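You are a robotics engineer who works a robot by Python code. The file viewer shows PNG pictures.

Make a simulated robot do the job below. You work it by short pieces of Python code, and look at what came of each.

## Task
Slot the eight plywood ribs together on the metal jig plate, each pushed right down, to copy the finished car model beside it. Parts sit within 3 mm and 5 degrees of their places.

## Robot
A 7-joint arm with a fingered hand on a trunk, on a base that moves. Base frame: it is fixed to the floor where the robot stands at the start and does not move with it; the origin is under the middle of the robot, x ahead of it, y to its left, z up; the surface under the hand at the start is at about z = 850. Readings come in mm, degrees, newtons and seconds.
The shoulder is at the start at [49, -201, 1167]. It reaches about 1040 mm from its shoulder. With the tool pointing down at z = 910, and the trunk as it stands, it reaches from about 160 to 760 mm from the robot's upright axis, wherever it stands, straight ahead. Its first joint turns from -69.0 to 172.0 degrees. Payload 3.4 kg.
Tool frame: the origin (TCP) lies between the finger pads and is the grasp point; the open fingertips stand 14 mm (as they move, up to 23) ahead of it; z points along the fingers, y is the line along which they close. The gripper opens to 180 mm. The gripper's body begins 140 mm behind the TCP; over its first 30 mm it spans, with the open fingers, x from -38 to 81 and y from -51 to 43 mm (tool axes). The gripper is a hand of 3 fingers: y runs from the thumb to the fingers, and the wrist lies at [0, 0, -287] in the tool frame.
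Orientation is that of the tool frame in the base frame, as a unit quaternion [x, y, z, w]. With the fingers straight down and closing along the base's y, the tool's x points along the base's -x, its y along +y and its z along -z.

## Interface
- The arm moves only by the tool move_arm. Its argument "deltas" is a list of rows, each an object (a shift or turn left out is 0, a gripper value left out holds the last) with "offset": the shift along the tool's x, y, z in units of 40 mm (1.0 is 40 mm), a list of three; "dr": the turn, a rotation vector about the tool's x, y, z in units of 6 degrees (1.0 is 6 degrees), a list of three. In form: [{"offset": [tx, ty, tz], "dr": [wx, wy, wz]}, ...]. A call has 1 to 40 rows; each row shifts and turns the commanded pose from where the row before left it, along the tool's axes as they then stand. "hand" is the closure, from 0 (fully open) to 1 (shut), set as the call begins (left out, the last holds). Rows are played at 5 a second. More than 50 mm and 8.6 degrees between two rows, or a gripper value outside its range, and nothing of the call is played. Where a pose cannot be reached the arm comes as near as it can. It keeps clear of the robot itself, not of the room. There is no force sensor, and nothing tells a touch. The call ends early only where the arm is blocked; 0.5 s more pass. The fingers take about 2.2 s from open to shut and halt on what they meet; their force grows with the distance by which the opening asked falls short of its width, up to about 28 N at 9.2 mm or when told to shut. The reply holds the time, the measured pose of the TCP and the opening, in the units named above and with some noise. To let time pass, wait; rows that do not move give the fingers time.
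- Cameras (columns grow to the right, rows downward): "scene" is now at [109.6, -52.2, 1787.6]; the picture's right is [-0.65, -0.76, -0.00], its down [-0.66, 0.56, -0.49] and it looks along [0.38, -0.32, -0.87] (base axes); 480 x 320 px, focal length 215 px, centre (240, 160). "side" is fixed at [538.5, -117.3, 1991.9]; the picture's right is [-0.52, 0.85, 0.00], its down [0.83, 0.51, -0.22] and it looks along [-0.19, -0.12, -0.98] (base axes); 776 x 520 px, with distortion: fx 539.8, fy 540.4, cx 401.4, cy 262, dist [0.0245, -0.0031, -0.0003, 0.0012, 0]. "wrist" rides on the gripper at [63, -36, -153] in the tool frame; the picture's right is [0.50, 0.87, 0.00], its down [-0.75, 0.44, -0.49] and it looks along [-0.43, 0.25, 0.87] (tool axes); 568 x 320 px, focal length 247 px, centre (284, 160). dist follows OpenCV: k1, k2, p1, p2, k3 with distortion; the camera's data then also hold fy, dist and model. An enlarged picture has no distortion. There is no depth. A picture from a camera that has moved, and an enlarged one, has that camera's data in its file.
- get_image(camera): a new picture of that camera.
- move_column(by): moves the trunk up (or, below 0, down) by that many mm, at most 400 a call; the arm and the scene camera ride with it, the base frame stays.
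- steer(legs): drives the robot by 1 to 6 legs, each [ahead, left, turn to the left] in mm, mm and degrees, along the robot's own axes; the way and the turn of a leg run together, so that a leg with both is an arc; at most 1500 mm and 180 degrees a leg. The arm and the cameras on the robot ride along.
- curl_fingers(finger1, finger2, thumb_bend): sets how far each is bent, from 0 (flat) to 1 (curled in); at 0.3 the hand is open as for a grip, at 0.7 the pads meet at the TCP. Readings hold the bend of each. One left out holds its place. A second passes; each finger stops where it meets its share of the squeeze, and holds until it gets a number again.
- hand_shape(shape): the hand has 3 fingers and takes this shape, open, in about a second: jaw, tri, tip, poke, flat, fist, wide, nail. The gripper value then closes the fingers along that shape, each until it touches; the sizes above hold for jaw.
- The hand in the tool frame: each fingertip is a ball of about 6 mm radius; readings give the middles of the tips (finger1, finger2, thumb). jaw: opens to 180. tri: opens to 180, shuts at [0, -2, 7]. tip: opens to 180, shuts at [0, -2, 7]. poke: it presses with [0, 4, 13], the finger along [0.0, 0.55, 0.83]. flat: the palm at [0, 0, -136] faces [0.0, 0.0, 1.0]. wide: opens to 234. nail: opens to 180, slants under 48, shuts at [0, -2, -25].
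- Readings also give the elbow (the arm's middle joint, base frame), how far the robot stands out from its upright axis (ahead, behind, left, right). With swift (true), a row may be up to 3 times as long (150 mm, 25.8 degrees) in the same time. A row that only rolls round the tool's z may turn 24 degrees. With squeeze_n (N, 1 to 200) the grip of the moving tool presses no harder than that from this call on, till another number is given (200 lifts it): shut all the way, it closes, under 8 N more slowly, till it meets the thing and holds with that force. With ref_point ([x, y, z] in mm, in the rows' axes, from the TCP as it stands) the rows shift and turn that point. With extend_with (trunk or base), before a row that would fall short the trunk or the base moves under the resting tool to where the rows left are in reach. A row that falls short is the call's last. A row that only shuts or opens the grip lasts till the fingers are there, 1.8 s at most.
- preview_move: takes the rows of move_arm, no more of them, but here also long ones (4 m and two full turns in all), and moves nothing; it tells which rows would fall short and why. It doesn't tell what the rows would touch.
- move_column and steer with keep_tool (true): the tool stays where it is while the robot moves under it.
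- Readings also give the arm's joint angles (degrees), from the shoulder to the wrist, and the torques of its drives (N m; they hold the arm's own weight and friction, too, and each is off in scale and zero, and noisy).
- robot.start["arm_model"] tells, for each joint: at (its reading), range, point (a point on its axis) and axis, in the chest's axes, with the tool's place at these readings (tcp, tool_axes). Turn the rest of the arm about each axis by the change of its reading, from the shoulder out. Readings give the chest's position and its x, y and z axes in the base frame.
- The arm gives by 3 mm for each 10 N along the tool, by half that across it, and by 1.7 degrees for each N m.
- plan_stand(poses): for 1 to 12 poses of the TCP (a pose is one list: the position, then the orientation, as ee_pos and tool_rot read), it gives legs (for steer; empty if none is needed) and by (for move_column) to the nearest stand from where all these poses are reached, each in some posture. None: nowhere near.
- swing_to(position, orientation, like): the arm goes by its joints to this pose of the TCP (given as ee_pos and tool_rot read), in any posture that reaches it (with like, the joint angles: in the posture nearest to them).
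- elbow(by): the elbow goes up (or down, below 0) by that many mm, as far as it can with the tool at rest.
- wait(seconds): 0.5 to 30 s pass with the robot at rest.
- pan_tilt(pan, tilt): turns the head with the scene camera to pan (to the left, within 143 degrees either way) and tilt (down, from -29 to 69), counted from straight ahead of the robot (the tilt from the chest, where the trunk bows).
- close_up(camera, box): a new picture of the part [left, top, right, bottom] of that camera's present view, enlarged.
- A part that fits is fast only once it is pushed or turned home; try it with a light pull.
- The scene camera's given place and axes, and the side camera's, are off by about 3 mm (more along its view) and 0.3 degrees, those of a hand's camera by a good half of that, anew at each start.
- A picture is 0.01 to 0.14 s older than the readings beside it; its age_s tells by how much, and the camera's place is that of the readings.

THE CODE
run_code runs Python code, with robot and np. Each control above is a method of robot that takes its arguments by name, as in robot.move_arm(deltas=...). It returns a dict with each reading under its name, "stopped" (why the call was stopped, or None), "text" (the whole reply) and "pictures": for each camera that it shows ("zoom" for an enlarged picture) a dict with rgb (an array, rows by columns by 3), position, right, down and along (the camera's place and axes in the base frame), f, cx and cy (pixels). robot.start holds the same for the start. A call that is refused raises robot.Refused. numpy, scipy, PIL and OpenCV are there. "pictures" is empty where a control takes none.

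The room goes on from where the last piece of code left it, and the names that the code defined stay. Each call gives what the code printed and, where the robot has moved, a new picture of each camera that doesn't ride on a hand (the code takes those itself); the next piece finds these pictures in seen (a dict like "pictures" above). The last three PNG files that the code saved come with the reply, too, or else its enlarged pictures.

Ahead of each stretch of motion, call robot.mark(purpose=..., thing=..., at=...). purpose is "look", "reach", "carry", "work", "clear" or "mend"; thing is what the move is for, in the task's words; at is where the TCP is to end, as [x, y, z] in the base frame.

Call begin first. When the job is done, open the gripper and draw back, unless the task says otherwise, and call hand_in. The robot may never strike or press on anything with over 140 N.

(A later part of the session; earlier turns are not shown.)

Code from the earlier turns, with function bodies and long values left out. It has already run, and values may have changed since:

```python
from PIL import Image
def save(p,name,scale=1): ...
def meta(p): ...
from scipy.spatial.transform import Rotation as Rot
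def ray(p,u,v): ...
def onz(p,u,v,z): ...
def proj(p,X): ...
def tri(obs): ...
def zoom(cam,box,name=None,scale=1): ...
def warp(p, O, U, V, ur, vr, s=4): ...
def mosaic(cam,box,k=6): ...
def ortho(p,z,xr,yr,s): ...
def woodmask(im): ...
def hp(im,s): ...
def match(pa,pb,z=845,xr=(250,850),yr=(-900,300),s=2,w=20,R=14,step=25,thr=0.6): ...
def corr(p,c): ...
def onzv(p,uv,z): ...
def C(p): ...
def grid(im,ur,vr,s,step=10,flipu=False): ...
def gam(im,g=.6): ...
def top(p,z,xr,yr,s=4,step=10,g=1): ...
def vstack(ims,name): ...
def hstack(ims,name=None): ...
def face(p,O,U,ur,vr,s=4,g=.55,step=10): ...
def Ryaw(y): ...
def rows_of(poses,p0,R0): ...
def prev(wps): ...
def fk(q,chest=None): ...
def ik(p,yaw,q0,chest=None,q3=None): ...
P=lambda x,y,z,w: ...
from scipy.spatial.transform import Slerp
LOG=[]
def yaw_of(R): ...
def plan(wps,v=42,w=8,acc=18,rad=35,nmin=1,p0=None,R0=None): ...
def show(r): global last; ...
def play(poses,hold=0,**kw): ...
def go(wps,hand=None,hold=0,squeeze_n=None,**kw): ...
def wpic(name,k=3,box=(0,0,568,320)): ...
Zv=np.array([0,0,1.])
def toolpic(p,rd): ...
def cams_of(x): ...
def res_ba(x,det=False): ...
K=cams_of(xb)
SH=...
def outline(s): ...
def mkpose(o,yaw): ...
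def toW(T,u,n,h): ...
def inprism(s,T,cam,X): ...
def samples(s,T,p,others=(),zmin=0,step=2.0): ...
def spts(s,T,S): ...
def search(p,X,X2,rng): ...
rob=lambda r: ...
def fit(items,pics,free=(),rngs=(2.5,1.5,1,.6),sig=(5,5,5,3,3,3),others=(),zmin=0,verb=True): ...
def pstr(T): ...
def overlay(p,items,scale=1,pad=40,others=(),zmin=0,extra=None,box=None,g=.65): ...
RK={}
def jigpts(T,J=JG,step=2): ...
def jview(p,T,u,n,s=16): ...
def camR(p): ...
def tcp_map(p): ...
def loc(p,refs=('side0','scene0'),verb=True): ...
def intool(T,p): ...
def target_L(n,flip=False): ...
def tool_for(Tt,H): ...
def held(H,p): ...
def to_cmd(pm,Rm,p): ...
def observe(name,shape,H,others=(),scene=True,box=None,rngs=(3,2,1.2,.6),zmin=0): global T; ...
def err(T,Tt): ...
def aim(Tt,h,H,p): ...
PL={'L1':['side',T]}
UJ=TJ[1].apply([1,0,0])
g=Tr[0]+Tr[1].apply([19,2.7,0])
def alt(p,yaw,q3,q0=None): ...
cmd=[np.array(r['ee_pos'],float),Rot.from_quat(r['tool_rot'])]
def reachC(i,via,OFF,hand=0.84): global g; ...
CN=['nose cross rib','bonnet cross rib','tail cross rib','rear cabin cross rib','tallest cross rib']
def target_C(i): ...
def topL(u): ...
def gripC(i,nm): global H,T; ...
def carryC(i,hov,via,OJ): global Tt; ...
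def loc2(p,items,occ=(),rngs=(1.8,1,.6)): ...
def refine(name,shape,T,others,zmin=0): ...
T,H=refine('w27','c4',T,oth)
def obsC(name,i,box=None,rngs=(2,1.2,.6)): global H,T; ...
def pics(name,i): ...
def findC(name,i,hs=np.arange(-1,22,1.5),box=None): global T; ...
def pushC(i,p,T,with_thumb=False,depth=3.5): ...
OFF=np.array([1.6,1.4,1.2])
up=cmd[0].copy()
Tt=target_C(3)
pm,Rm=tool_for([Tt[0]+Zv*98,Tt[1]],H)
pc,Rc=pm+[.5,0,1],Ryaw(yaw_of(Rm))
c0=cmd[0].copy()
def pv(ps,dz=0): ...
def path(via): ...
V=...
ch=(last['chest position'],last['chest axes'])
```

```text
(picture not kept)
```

```python
robot.mark(purpose='carry',thing=CN[3],at=list(pm-Zv*77))
r=play([(c0+Zv*d,cmd[1]) for d in(3,9,17,22)])
e0=np.array(r['ee_pos']); dR=cmd[1]*Rot.from_quat(r['tool_rot']).inv()
r=robot.move_column(by=70)
cmd=[cmd[0]+np.array(r['ee_pos'])-e0,dR*Rot.from_quat(r['tool_rot'])]; show(r); print(r['chest axes'])
ps=plan([([445,-150,1068],Ryaw(228)),([pc[0]+8,pc[1]+45,1070],Ryaw(186)),(pc+[0,3,12],Rc),(pc,Rc)],v=38,w=7.5,acc=10,rad=30)
t=pv(ps+[(pc-Zv*d,Rc) for d in(25,50,78)]); print(len(ps),t,pc); assert t.startswith('every') and r['stopped'] is None and cmd[0][2]>1010
r=play(ps,hold=1)
save(robot.get_image(camera='scene')['pictures']['scene'],'z.png')
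```

```text
t 92.2 stopped None ee [495.0, 28.8, 961.0] ee-cmd [-1.26 -1.07 -1.64] rot err [ 0.16 -0.    0.03] yaw -91.3
  w 6.1 tips [[3.1, 5.1, 4.6], [-4.2, 5.6, 5.7], [-0.8, -7.1, 6.3]] q [95.8, 47.2, -78.2, 104.2, -87.0, 101.7, -121.4] chest [31.6, 180.6, 1170.4]
t 93.8 stopped None ee [494.5, 29.4, 1029.0] ee-cmd [-1.26 -1.07 -1.64] rot err [ 0.16 -0.    0.03] yaw -91.3
  w 6.1 tips [[3.1, 5.1, 4.6], [-4.2, 5.6, 5.7], [-0.8, -7.1, 6.3]] q [84.9, 44.4, -68.2, 101.0, -92.3, 107.4, -123.5] chest [15.1, 179.5, 1242.5]
[[0.9992, -0.0015, -0.0407], [0.0016, 1.0, 0.0041], [0.0407, -0.0042, 0.9992]]
17 every row is in reach [ 353.95 -392.46 1047.97]
t 97.9 stopped None ee [354.0, -393.6, 1046.0] ee-cmd [ 0.05 -1.14 -1.97] rot err [-0.11 -0.12  0.  ] yaw -176.22
  w 6.1 tips [[3.1, 5.1, 4.6], [-4.2, 5.6, 5.7], [-0.8, -7.1, 6.3]] q [85.5, 98.6, -69.5, 95.1, -88.1, 103.5, -97.0] chest [12.3, 177.2, 1238.7]
at 98 s; pictures: scene, side, z.png
```

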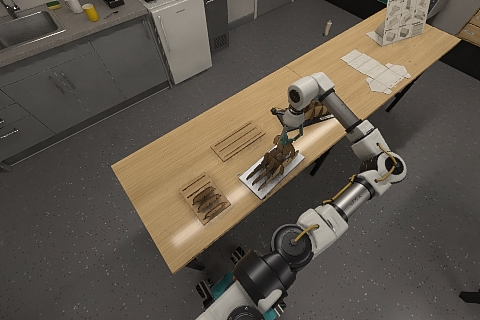

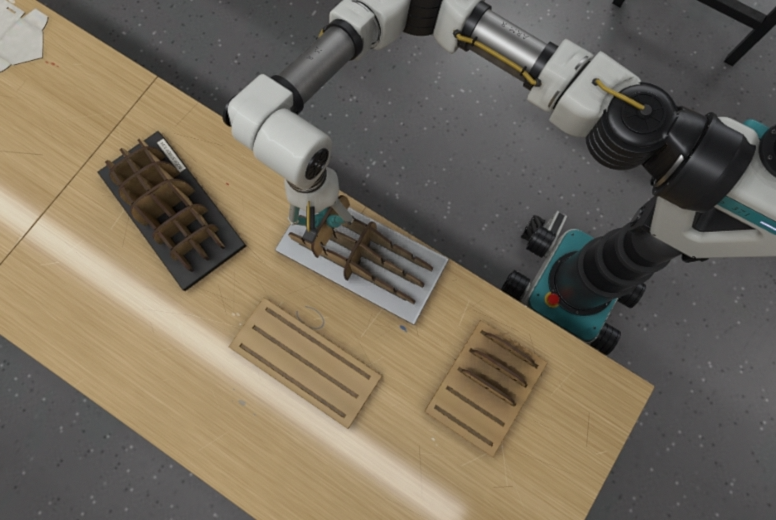

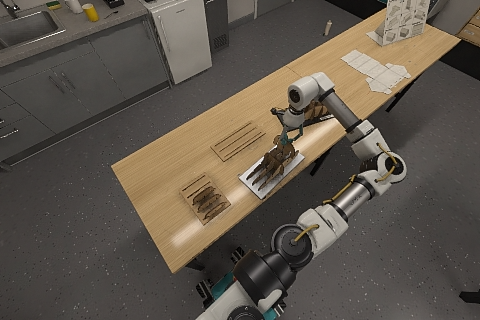

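```python
SB=[205,105,345,205]
obsC('w34',3,box=SB,rngs=(6,4,3,2,1.2,.6)); pics('w34',3)
```

```text
loc2 wrist 1057 92 [ 0.29 -0.09  0.18 -0.01 -0.02  0.01] res 0.06 [0.04 0.16]
  loc2 scene 1270 857 [ 0.25 -0.31 -0.2  -0.02 -0.01 -0.  ] res 0.13 [0.02 0.24]
   wrist [ 353.7  -391.24  962.79] yaw -87.21 pitch 0.85 roll -1.53
   scene [ 353.81 -391.29  962.98] yaw -87.25 pitch 0.62 roll -1.58
  fit [(0, 0, 288, 289, 0.05), (0, 1, 365, 380, 0.13)]
  sd [0.07 0.05 0.12 0.05 0.13 0.04]
 both  [ 353.73 -391.19  963.13] yaw -87.18 pitch 0.72 roll -1.50
 in hand [-0.58 -3.46 82.33] [ 178.52   -0.54 -178.95] tcp [ 354.3  -394.65 1045.46] cmd [ 353.95 -392.46 1047.97]
 off target (u,n,h) [-1.91  0.72 97.13] turn about (u,n,h) [-1.49  0.73 -0.6 ]
at 98 s; pictures: a.png, b.png
```

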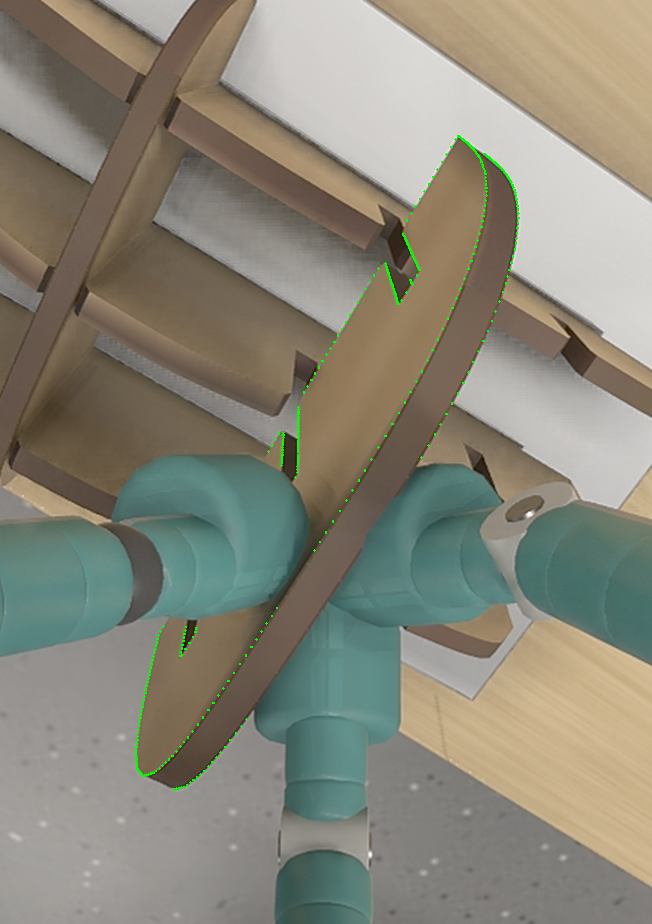

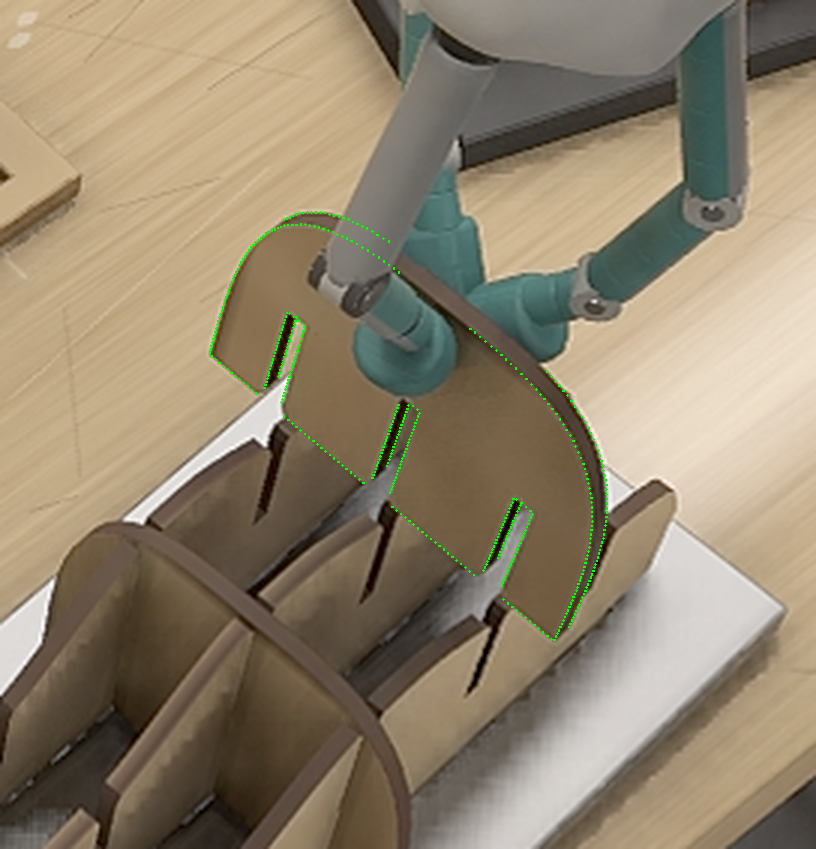

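```python
def enter(name,h0,h1):
    ps=[aim(Tt,h,H,K[name]) for h in(h0-2.5,h0-5)]; ps=[(cmd[0]*.35+ps[0][0]*.65,Slerp([0,1],Rot.concatenate([cmd[1],ps[0][1]]))(.65))]+ps[1:]
    ps+=plan([aim(Tt,h1,H,K[name])],v=8,acc=2.5,p0=ps[-1][0],R0=ps[-1][1])
    t=pv(ps); assert t.startswith('every'),t
    return play(ps,hold=1)
r=enter('w34',97,50.5)
obsC('w35',3,box=[225,110,335,200]); pics('w35',3)
```

```text
t 100.4 stopped None ee [353.4, -390.4, 1000.2] ee-cmd [ 0.46 -0.77 -1.19] rot err [ 0.03 -0.11 -0.03] yaw -175.65
  w 6.1 tips [[3.1, 5.1, 4.6], [-4.2, 5.6, 5.7], [-0.8, -7.1, 6.3]] q [81.8, 99.5, -73.2, 97.7, -89.3, 96.6, -96.1] chest [12.4, 177.2, 1238.7]
  loc2 wrist 901 102 [ 0.02 -0.04  0.16  0.01  0.01  0.01] res 0.06 [0.04 0.14]
  loc2 scene 1311 490 [-0.09  0.23  0.    0.01  0.    0.  ] res 0.13 [0.03 0.19]
   wrist [ 352.53 -390.47  916.57] yaw -86.52 pitch 0.06 roll -0.05
   scene [ 352.98 -391.1   915.86] yaw -86.55 pitch -0.27 roll -0.11
  fit [(0, 0, 262, 263, 0.05), (0, 1, 228, 241, 0.13)]
  sd [0.08 0.06 0.14 0.05 0.16 0.04]
 both  [ 352.53 -390.42  916.99] yaw -86.49 pitch -0.16 roll -0.00
 in hand [-0.71 -3.36 82.27] [ 178.61   -0.39 -179.02] tcp [ 354.16 -391.68  999.31] cmd [ 352.94 -389.63 1001.39]
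 off target (u,n,h) [-0.75 -0.12 50.99] turn about (u,n,h) [-0.   -0.16  0.08]
at 100 s; pictures: scene, side, a.png, b.png
```

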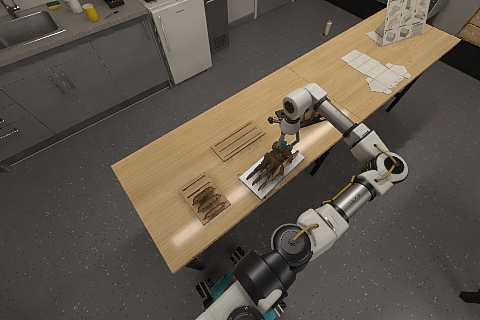

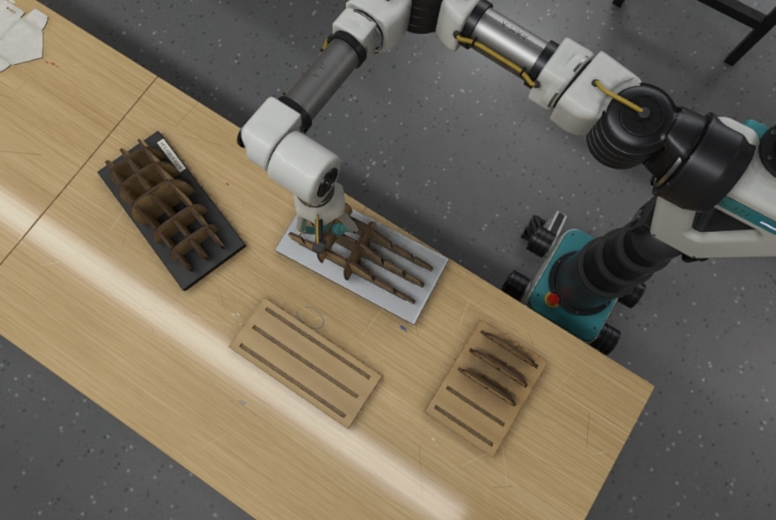

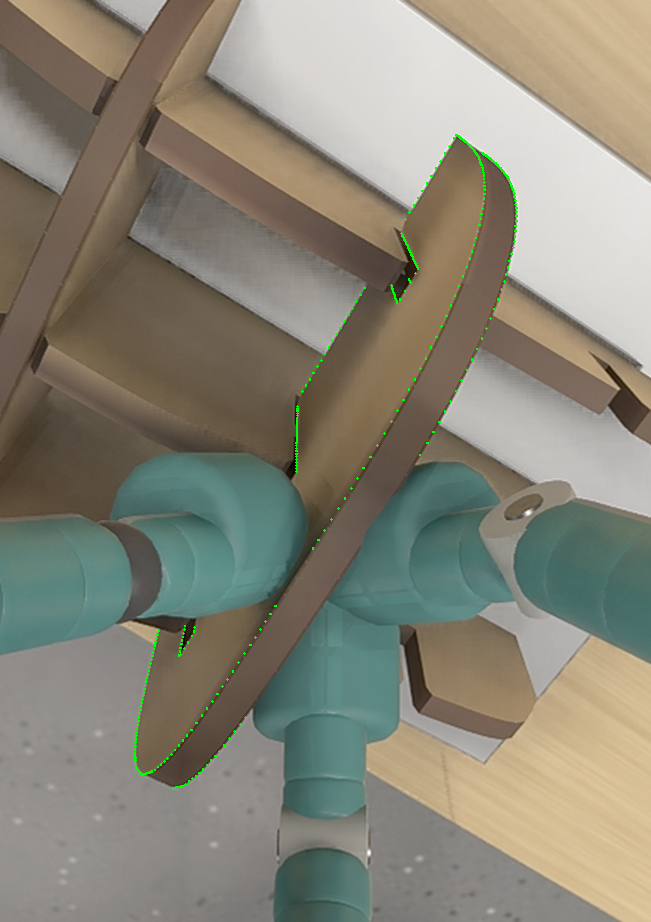

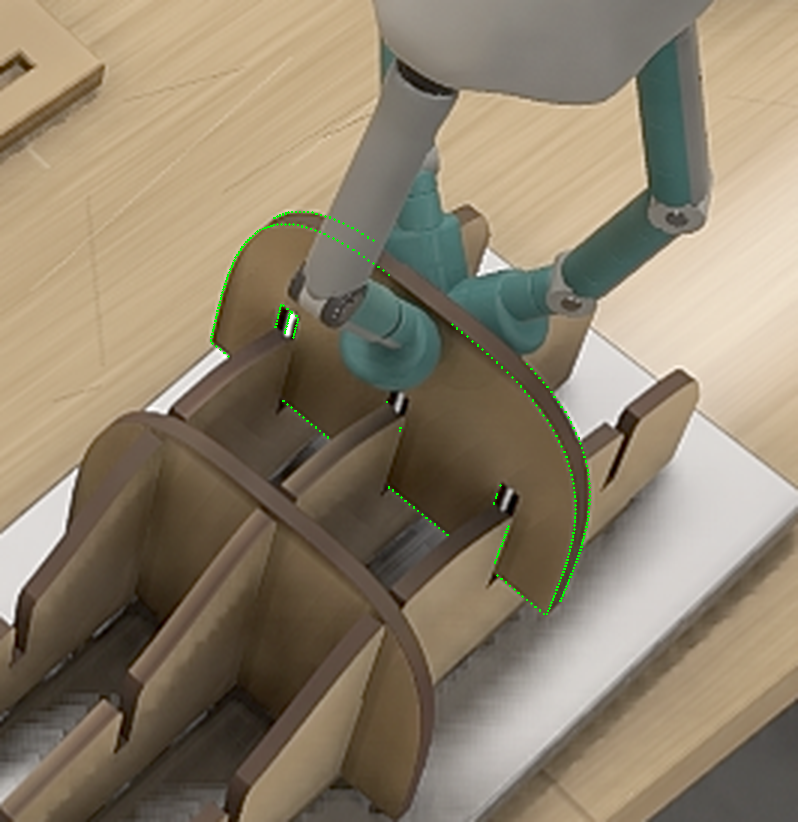

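```python
def slide(name,i,h0,h1):
    robot.mark(purpose='work',thing=CN[i],at=list(tool_for([Tt[0]+Zv*h1,Tt[1]],H)[0]))
    hs=[h for h in h0-np.array([1,3,5.5,8,10.5,13.5]) if h>h1+1]
    ps=[aim(Tt,h,H,K[name]) for h in hs]
    ps+=plan([aim(Tt,h1,H,K[name])],v=5,acc=4,p0=ps[-1][0],R0=ps[-1][1])
    r=play(ps,hold=1); print(r['joint torques'],LOG[-2]['joint torques']); return r
r=slide('w35',3,51,26.5)
obsC('w36',3,box=[225,110,335,200],rngs=(3,2,1.2,.6)); pics('w36',3)
```

```text
t 102.7 stopped None ee [350.7, -391.2, 975.4] ee-cmd [-1.27 -1.39 -1.51] rot err [0.02 0.04 0.05] yaw -175.65
  w 6.1 tips [[3.1, 5.1, 4.6], [-4.2, 5.6, 5.7], [-0.8, -7.1, 6.3]] q [79.9, 100.1, -75.3, 98.3, -89.3, 92.6, -96.1] chest [12.4, 177.2, 1238.7]
[6.2, 4.0, 12.1, -1.53, 0.93, -0.24, -0.22] [6.47, 4.21, 12.01, -1.0, 1.0, -0.23, -0.21]
  loc2 wrist 910 94 [ 0.59  0.06  0.35  0.01 -0.03 -0.  ] res 0.07 [0.06 0.23]
  loc2 scene 1325 487 [ 0.2  -1.05 -0.5  -0.05 -0.01 -0.01] res 0.17 [0.02 0.18]
   wrist [ 351.71 -390.43  892.02] yaw -86.72 pitch 0.93 roll -0.46
   scene [ 352.35 -391.29  891.19] yaw -86.70 pitch 0.27 roll -0.53
  fit [(0, 0, 223, 223, 0.11), (0, 1, 241, 255, 0.16)]
  sd [0.1  0.07 0.16 0.06 0.19 0.05]
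 both  [ 351.8  -390.33  892.82] yaw -86.67 pitch 0.50 roll -0.36
 in hand [ 0.2  -3.86 81.88] [ 178.25   -1.   -178.82] tcp [ 352.49 -392.16  974.77] cmd [ 351.97 -389.81  976.91]
 off target (u,n,h) [-0.02 -0.25 26.82] turn about (u,n,h) [-0.36  0.5  -0.1 ]
at 103 s; pictures: scene, side, a.png, b.png
```

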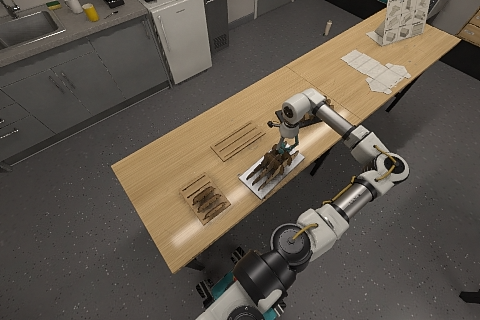

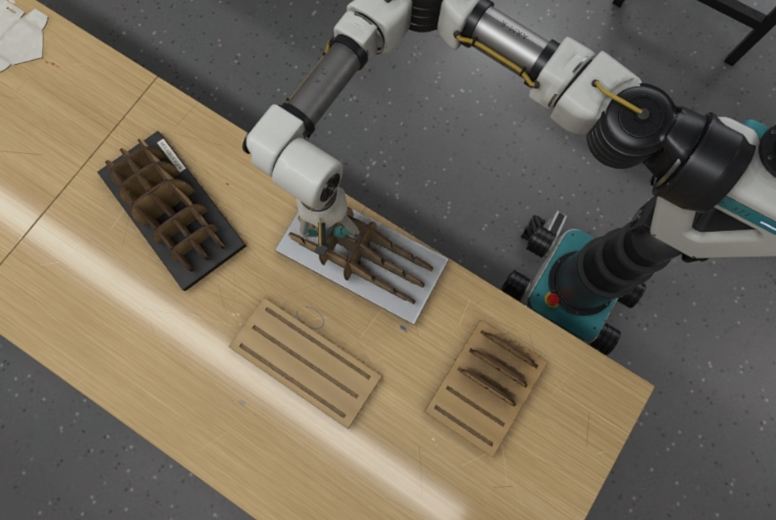

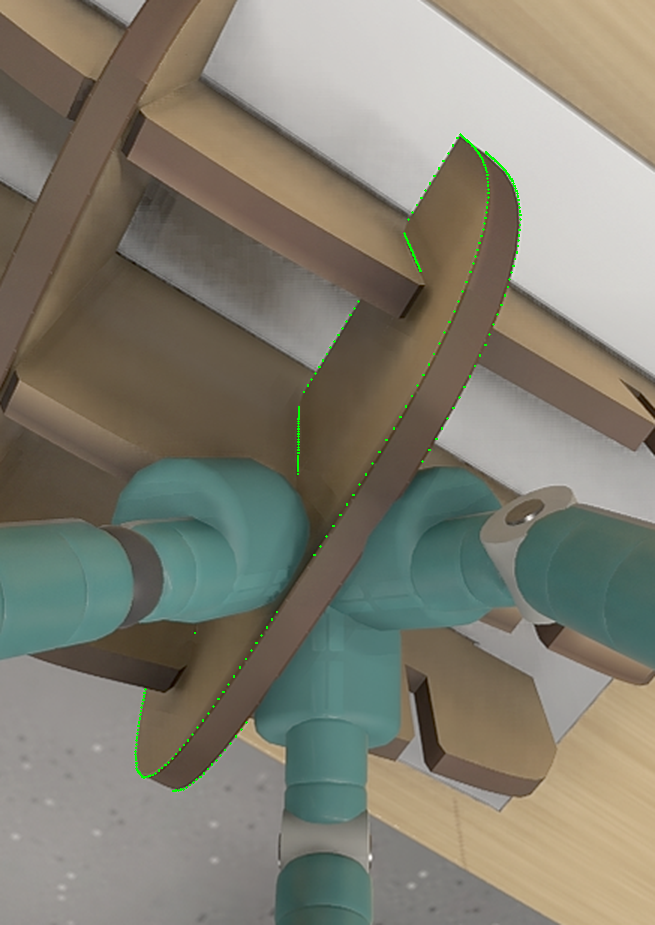

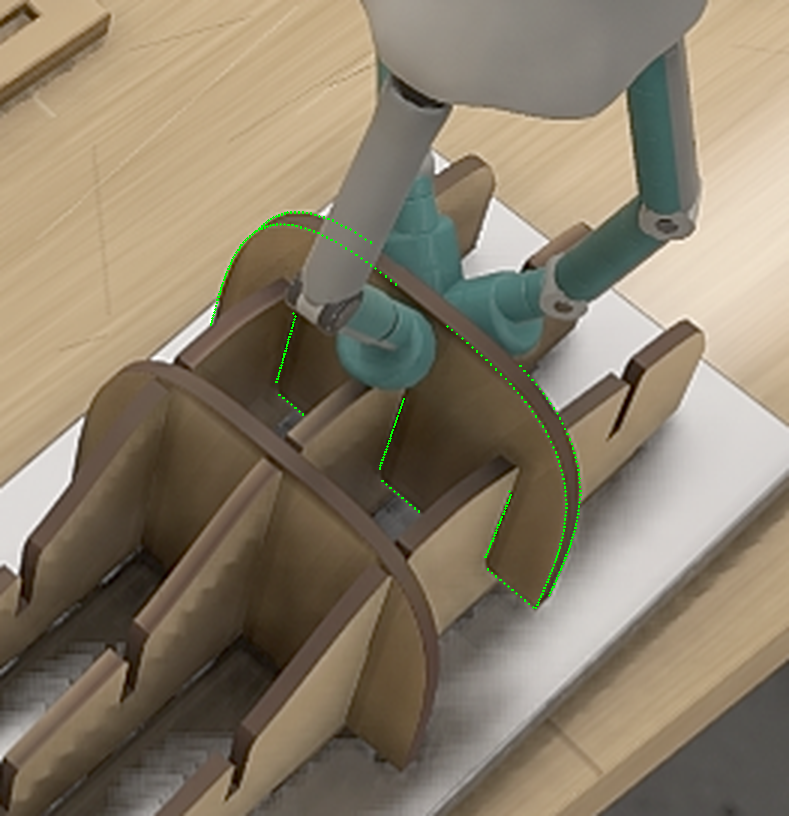

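```python
r=play([],hold=1,hand=0.88)
findC('w37',3,hs=np.arange(0,28,1.5),box=[225,110,335,200]); pics('w37',3)
```

```text
t 104.0 stopped None ee [350.9, -391.2, 975.5] ee-cmd [-1.07 -1.39 -1.41] rot err [0.02 0.04 0.05] yaw -175.65
  w 20.3 tips [[13.9, 9.0, 7.5], [-14.1, 8.7, 7.2], [-0.2, -17.4, 8.1]] q [79.9, 100.1, -75.3, 98.3, -89.3, 92.6, -96.1] chest [12.3, 177.3, 1238.7]
[0.61 0.44 0.36 0.29 0.33 0.31 0.26 0.27 0.25 0.23 0.21 0.22 0.21 0.24 0.24 0.24 0.26 0.22 0.23]
  loc2 wrist 966 81 [ 0.44  0.44  0.29  0.06 -0.02 -0.02] res 0.1 [0.08 0.3 ]
  loc2 scene 1365 478 [ 0.65 -0.65 -0.27 -0.03 -0.03 -0.  ] res 0.16 [0.03 0.19]
   wrist [ 351.82 -390.91  864.17] yaw -86.68 pitch 0.36 roll -0.12
   scene [ 351.12 -388.88  866.19] yaw -87.08 pitch -0.48 roll -1.36
  fit [(0, 0, 208, 209, 0.15), (0, 1, 204, 219, 0.21)]
  sd [0.11 0.13 0.28 0.11 0.24 0.07]
 both  [ 351.89 -390.49  865.43] yaw -86.72 pitch -0.05 roll -0.20
 in hand [  0.4  -4.3 109.4] [ 178.39   -0.4  -178.79] tcp [ 352.53 -392.08  974.9 ] cmd [ 351.97 -389.81  976.91]
 off target (u,n,h) [-0.11 -0.08 -0.57] turn about (u,n,h) [-0.2  -0.05 -0.15]
at 104 s; pictures: scene, side, a.png, b.png
```

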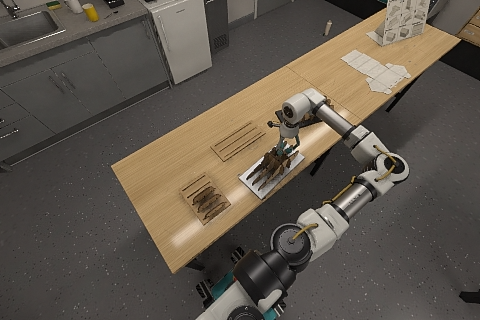

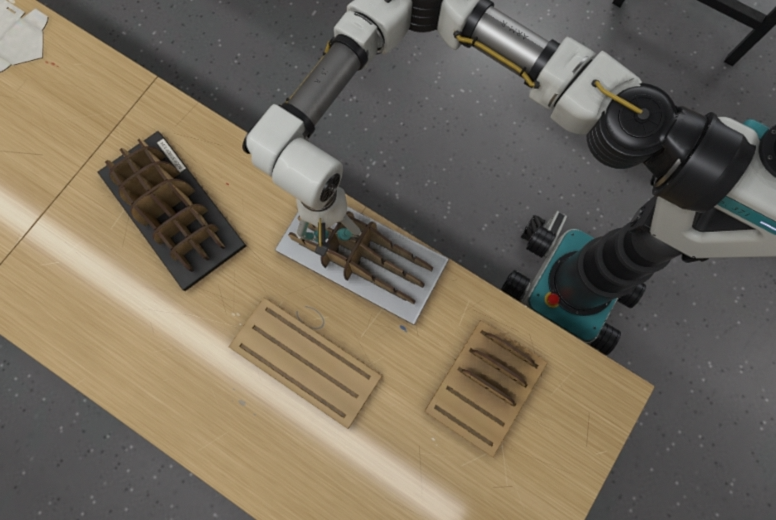

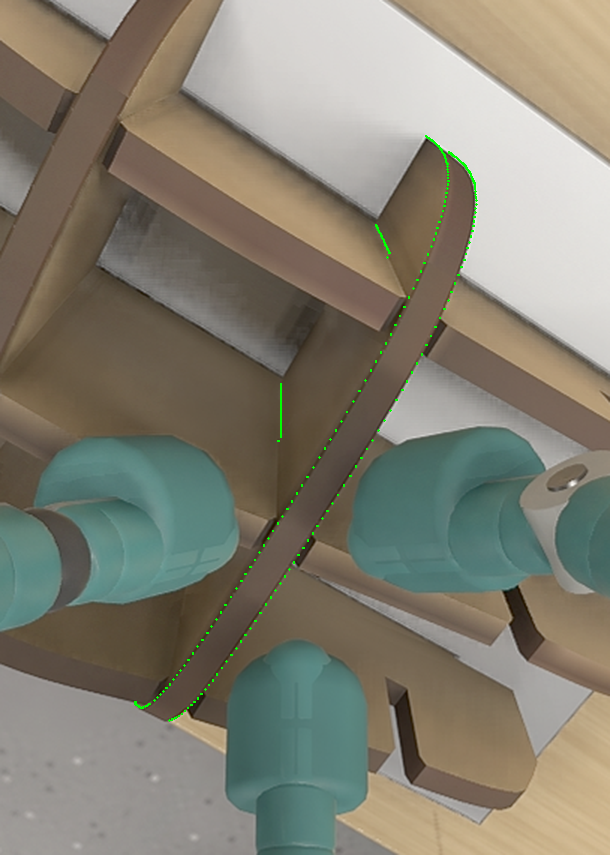

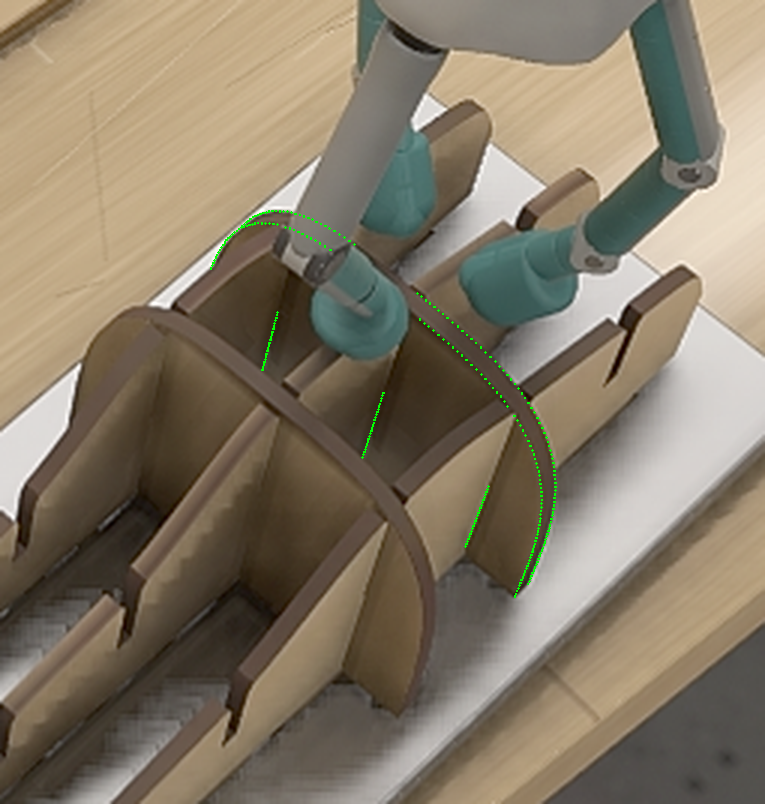

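```python
def pushC(i,p,T,with_thumb=False,depth=3.5):
    pm,Rm=tcp_map(p); tips=np.array(last['fingertips']); tip=tips[2] if with_thumb else (tips[0]+tips[1])/2
    if not with_thumb: tip=np.r_[tip[:2],tips[:2,2].max()]
    topc=np.r_[Tt[0][:2],866+SH['c%d'%i]['H']]+(UJ*1.0 if with_thumb else 0)
    d=topc+Zv*6-(pm+Rm.apply(tip)); c0,R0=cmd[0].copy(),cmd[1]; print('shift',d)
    robot.mark(purpose='work',thing=CN[i],at=list(pm+d))
    za=d[2]+2.5; xy=np.r_[d[:2],0]
    zs=(za*.8,za,za) if za>0 else (0,za*.4,za)
    ps=[(c0+xy*f+Zv*z,R0) for f,z in zip((.25,.7,.97),zs)]
    ps+=plan([(c0+d-Zv*depth,R0)],v=2.5,acc=2.5,p0=ps[-1][0],R0=R0)
    return play(ps,hold=1)
r=pushC(3,K['w37'],T,True); print(r['joint torques'],LOG[-2]['joint torques'])
findC('w38',3,hs=np.array([-1.5,0,1.5,3]),box=[225,110,335,200]); pics('w38',3)
```

```text
shift [  0.93 -16.62  -6.44]
t 105.7 stopped None ee [352.3, -408.2, 968.0] ee-cmd [-0.61 -1.77  1.04] rot err [ 0.14 -0.07  0.05] yaw -175.65
  w 21.7 tips [[15.3, 9.0, 7.5], [-14.1, 8.7, 7.2], [-0.1, -16.7, 6.7]] q [79.0, 100.2, -75.9, 95.6, -89.2, 91.1, -98.8] chest [12.9, 178.4, 1238.5]
[4.33, 4.19, 9.14, -1.66, 0.38, -0.37, -0.2] [6.61, 4.24, 12.24, -1.35, 0.91, -0.09, -0.17]
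[0.69 0.66 0.51 0.43]
  loc2 wrist 876 82 [0.29 0.13 0.46 0.01 0.02 0.01] res 0.09 [0.11 0.27]
  loc2 scene 1372 501 [ 0.58 -0.6  -0.24 -0.03 -0.03 -0.  ] res 0.16 [0.02 0.22]
   wrist [ 351.83 -390.85  864.81] yaw -86.78 pitch 0.79 roll -0.02
   scene [ 351.55 -389.64  865.72] yaw -86.97 pitch -0.18 roll -1.04
  fit [(0, 0, 182, 184, 0.13), (0, 1, 210, 216, 0.21)]
  sd [0.12 0.11 0.22 0.1  0.25 0.06]
 both  [ 351.84 -390.53  865.67] yaw -86.76 pitch 0.03 roll -0.16
 in hand [  0.66 -19.75 101.29] [ 178.54   -0.37 -178.78] tcp [ 353.19 -407.94  967.39] cmd [ 352.91 -406.43  966.96]
 off target (u,n,h) [-0.05 -0.05 -0.33] turn about (u,n,h) [-0.16  0.03 -0.19]
at 106 s; pictures: scene, side, a.png, b.png
```

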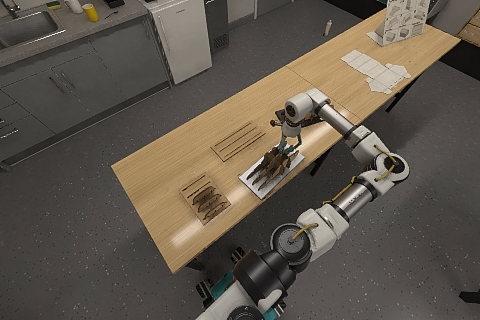

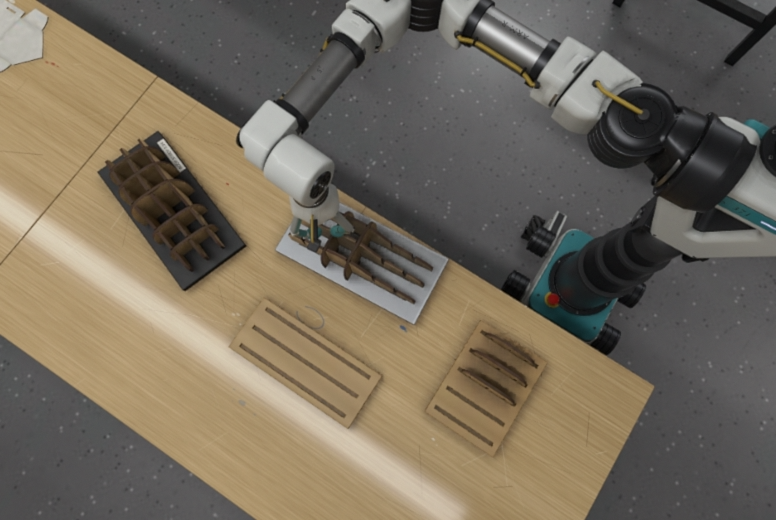

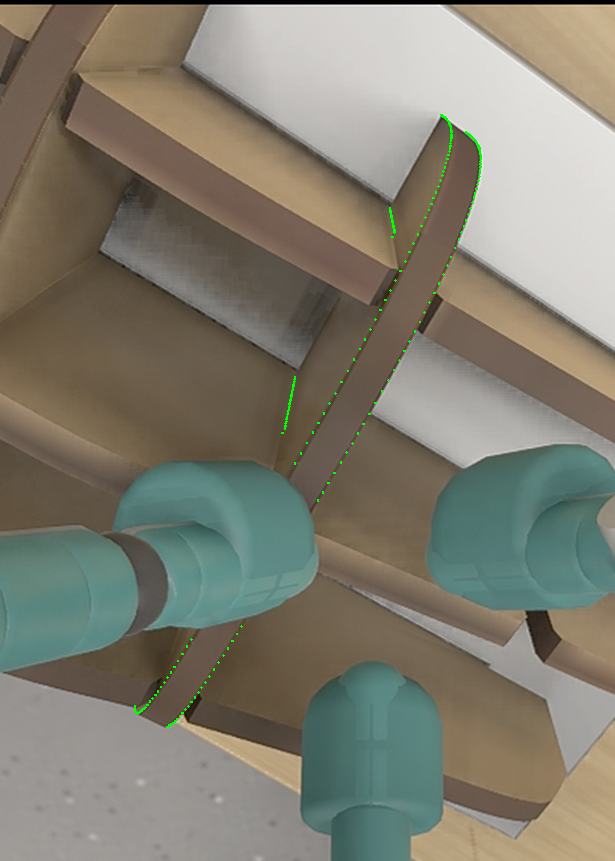

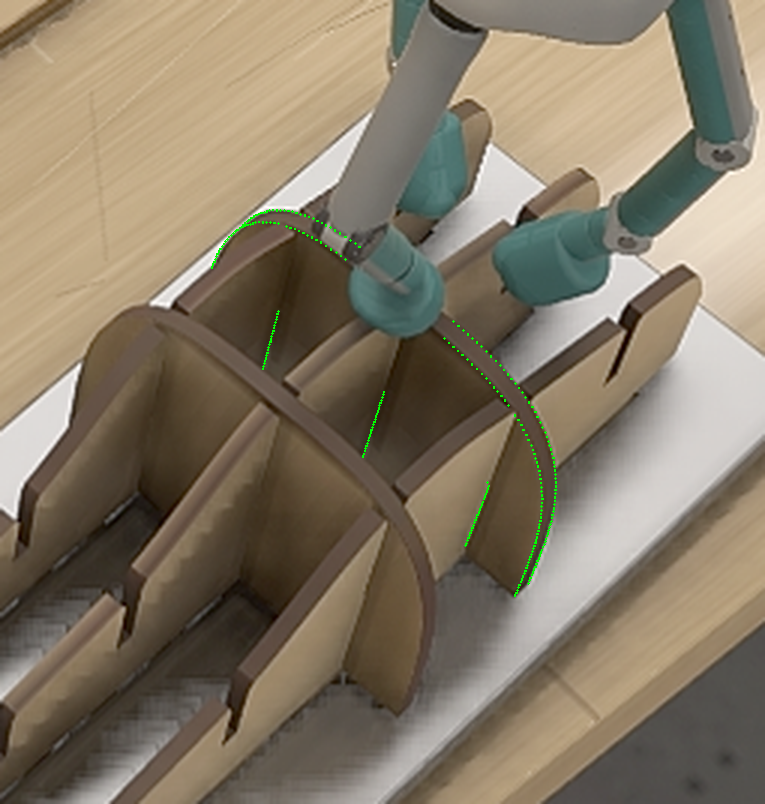

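```python
PL['C3']=['c3',T]; oth=list(PL.values())
def reachC(i,via,OFF,hand=0.84):
    global g
    Tr=RK['C%d'%i][1]; g=Tr[0]+Tr[1].apply([0,2.0,0]); g[2]=855.1+SH['c%d'%i]['H']-3; Rg=Ryaw(268.67)
    robot.mark(purpose='reach',thing=CN[i],at=list(g))
    ps=plan(via+[(g+OFF+Zv*55,Rg),(g+OFF+Zv*18,Rg)],v=42,acc=12,rad=22)[:-1]
    ps+=plan([(g+OFF,Rg)],v=9,acc=7,p0=ps[-1][0],R0=ps[-1][1])
    t=pv(ps); print(len(ps),t)
    assert t.startswith('every')
    return play(ps,hand=hand)
OFF=np.array([.9,1.2,1.5])
up=cmd[0].copy(); up[2]=1018
r=reachC(2,[(up,cmd[1]),([395,-220,1015],Ryaw(222))],OFF)
K['w39']=loc(wpic('w39')); print(tcp_map(K['w39'])[0],g)
overlay(K['w39'],[RK['C2'],RK['C1']],1.2,zmin=863).save('a.png')
```

```text
20 every row is in reach
t 110.1 stopped None ee [449.4, 30.1, 925.1] ee-cmd [-1.12 -0.57 -0.32] rot err [0.08 0.08 0.36] yaw -90.97
  w 27.6 tips [[17.4, 10.1, 6.9], [-18.5, 10.5, 7.8], [-0.7, -20.6, 8.3]] q [81.4, 49.8, -80.6, 110.7, -96.2, 93.7, -118.8] chest [15.1, 181.1, 1241.7]
  loc wrist 375 [ 1.68  0.39 -0.19 -0.    0.01 -0.05] res [0.03 0.36] sd [0.07 0.06 0.04]
[449.42  29.92 924.64] [449.62  29.47 923.92]
at 110 s; pictures: scene, side, a.png
```

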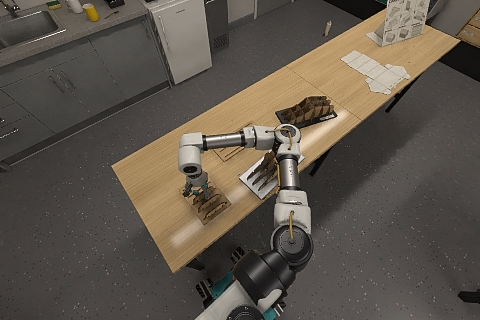

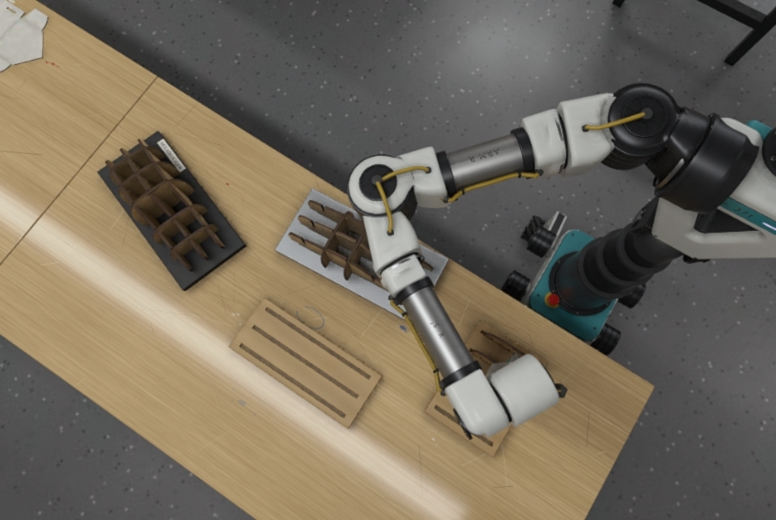

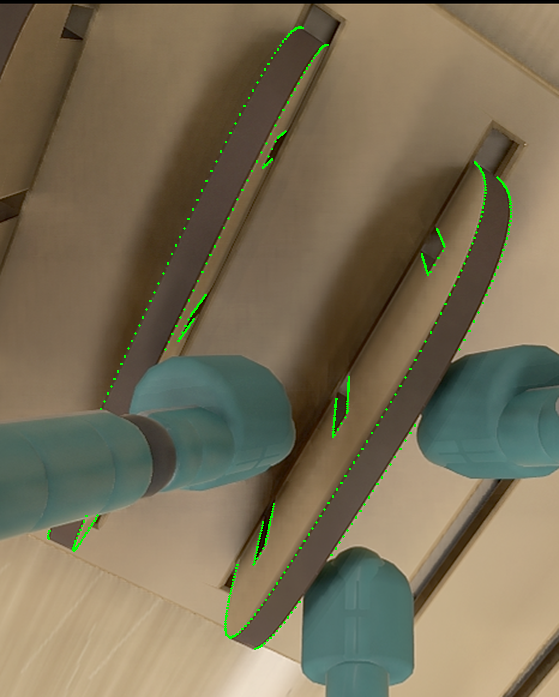

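```python
gripC(2,'w40')
r=carryC(2,82,lambda c0,pc,Rc:[(c0+Zv*62,cmd[1]),([410,-160,1054],Ryaw(226)),([pc[0]+3,pc[1]+35,1055],Ryaw(185)),(pc+[0,2,14],Rc)],np.array([-.5,2.0,2.0]))
obsC('w41',2,box=[215,95,345,200],rngs=(6,4,3,2,1.2,.6)); pics('w41',2)
```

```text
t 111.6 stopped None ee [449.3, 30.1, 925.1] ee-cmd [-1.22 -0.57 -0.32] rot err [0.   0.16 0.03] yaw -91.3
  w 6.1 tips [[4.3, 5.0, 5.9], [-3.6, 5.1, 5.8], [0.0, -8.4, 6.2]] q [81.4, 49.8, -80.5, 110.8, -96.2, 93.7, -118.8] chest [14.9, 181.1, 1241.7]
  loc wrist 382 [ 1.75  0.39 -0.23 -0.01 -0.   -0.05] res [0.03 0.32] sd [0.06 0.06 0.03]
  fit [(0, 0, 195, 195, 0.06)]
  sd [0.22 0.14 0.34 0.15 0.49 0.07]
[448.09  29.55 856.48] yaw -1.33 pitch -0.09 roll 0.57
[-0.5  -1.11 68.21] [-179.33    0.14 -179.77]
22 every row is in reach [ 354.91 -443.37 1018.19]
t 116.6 stopped None ee [353.8, -445.6, 1016.1] ee-cmd [-1.11 -2.23 -2.09] rot err [ 0.01 -0.23  0.12] yaw -176.22
  w 6.1 tips [[2.9, 5.3, 5.7], [-3.6, 5.1, 5.8], [-0.7, -7.1, 6.0]] q [86.3, 99.2, -75.0, 87.9, -89.9, 98.9, -105.0] chest [13.0, 177.8, 1240.1]
  loc2 wrist 967 78 [ 0.03 -0.08  0.66 -0.01  0.05  0.04] res 0.11 [0.11 0.4 ]
  loc2 scene 1661 817 [ 0.48 -0.89 -0.54 -0.04 -0.02 -0.01] res 0.17 [0.03 0.22]
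   wrist [ 356.8  -443.43  947.04] yaw -87.72 pitch 1.52 roll -0.92
   scene [ 357.54 -444.08  946.58] yaw -87.74 pitch 1.45 roll -1.11
  fit [(0, 0, 237, 237, 0.08), (0, 1, 289, 301, 0.16)]
  sd [0.09 0.05 0.14 0.07 0.21 0.04]
 both  [ 357.05 -443.29  947.78] yaw -87.65 pitch 1.60 roll -0.88
 in hand [ 1.26 -2.39 67.06] [ 178.96   -1.3  -178.61] tcp [ 355.6  -445.58 1014.83] cmd [ 354.91 -443.37 1018.19]
 off target (u,n,h) [-2.1  -0.08 81.78] turn about (u,n,h) [-0.86  1.6  -1.07]
at 117 s; pictures: scene, side, a.png, b.png
```

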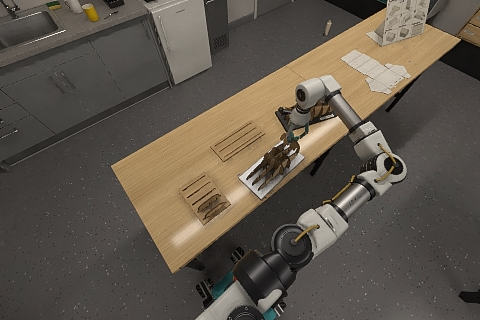

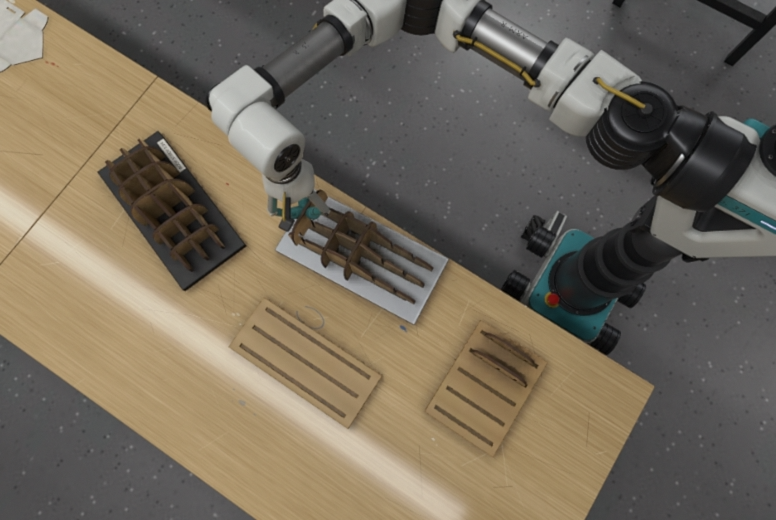

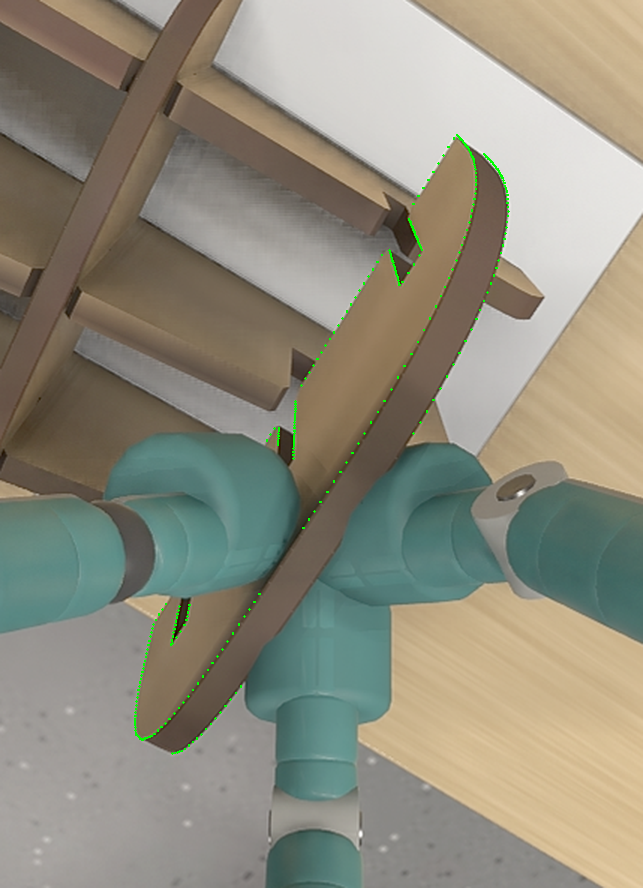

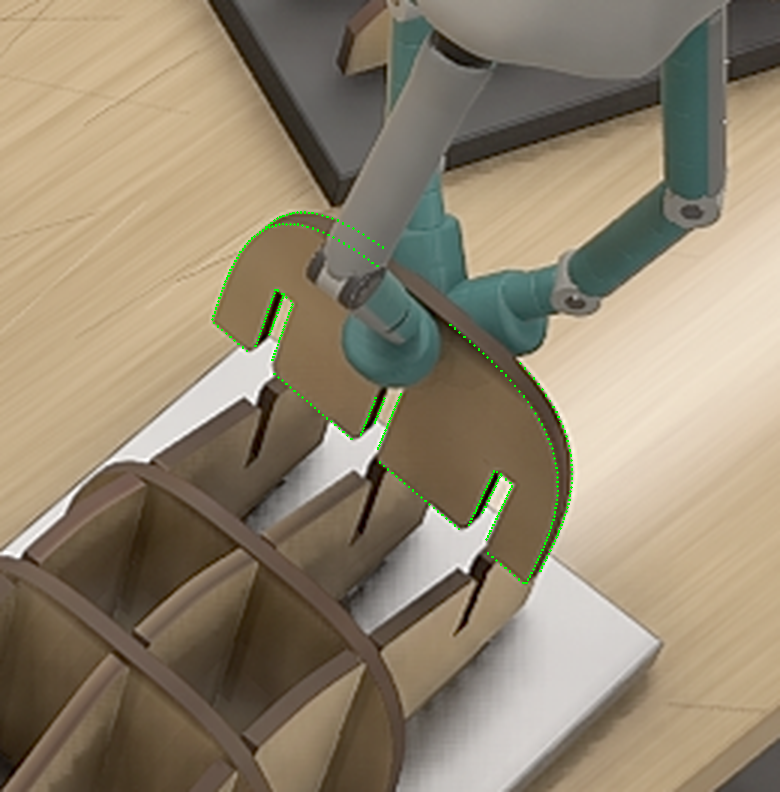

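```python
r=enter('w41',81.8,42.5)
obsC('w42',2,box=[225,105,335,195]); pics('w42',2)
```

```text
t 118.9 stopped None ee [352.7, -444.5, 978.1] ee-cmd [-1.97 -2.04 -0.86] rot err [-0.01  0.14 -0.03] yaw -175.31
  w 6.1 tips [[2.9, 5.3, 5.7], [-3.6, 5.1, 5.8], [-0.7, -7.1, 6.0]] q [83.0, 98.7, -77.8, 88.3, -90.3, 94.4, -105.1] chest [13.1, 177.7, 1240.1]
  loc2 wrist 798 80 [ 0.19 -0.03  0.58 -0.03  0.03  0.01] res 0.1 [0.1  0.35]
  loc2 scene 1566 578 [ 0.98 -1.41 -0.74 -0.07 -0.04 -0.01] res 0.16 [0.03 0.22]
   wrist [ 354.38 -443.65  908.3 ] yaw -86.69 pitch -0.04 roll -0.19
   scene [ 355.66 -444.99  906.47] yaw -86.57 pitch -0.05 roll -0.47
  fit [(0, 0, 215, 215, 0.07), (0, 1, 207, 221, 0.2)]
  sd [0.11 0.06 0.15 0.07 0.25 0.05]
 both  [ 354.61 -443.51  908.93] yaw -86.63 pitch -0.09 roll -0.16
 in hand [ 1.37 -2.38 67.08] [ 178.95   -1.45 -178.54] tcp [ 355.19 -444.84  976.06] cmd [ 354.67 -442.46  978.96]
 off target (u,n,h) [ 0.34 -0.   42.93] turn about (u,n,h) [-0.16 -0.09 -0.06]
at 119 s; pictures: scene, side, a.png, b.png
```

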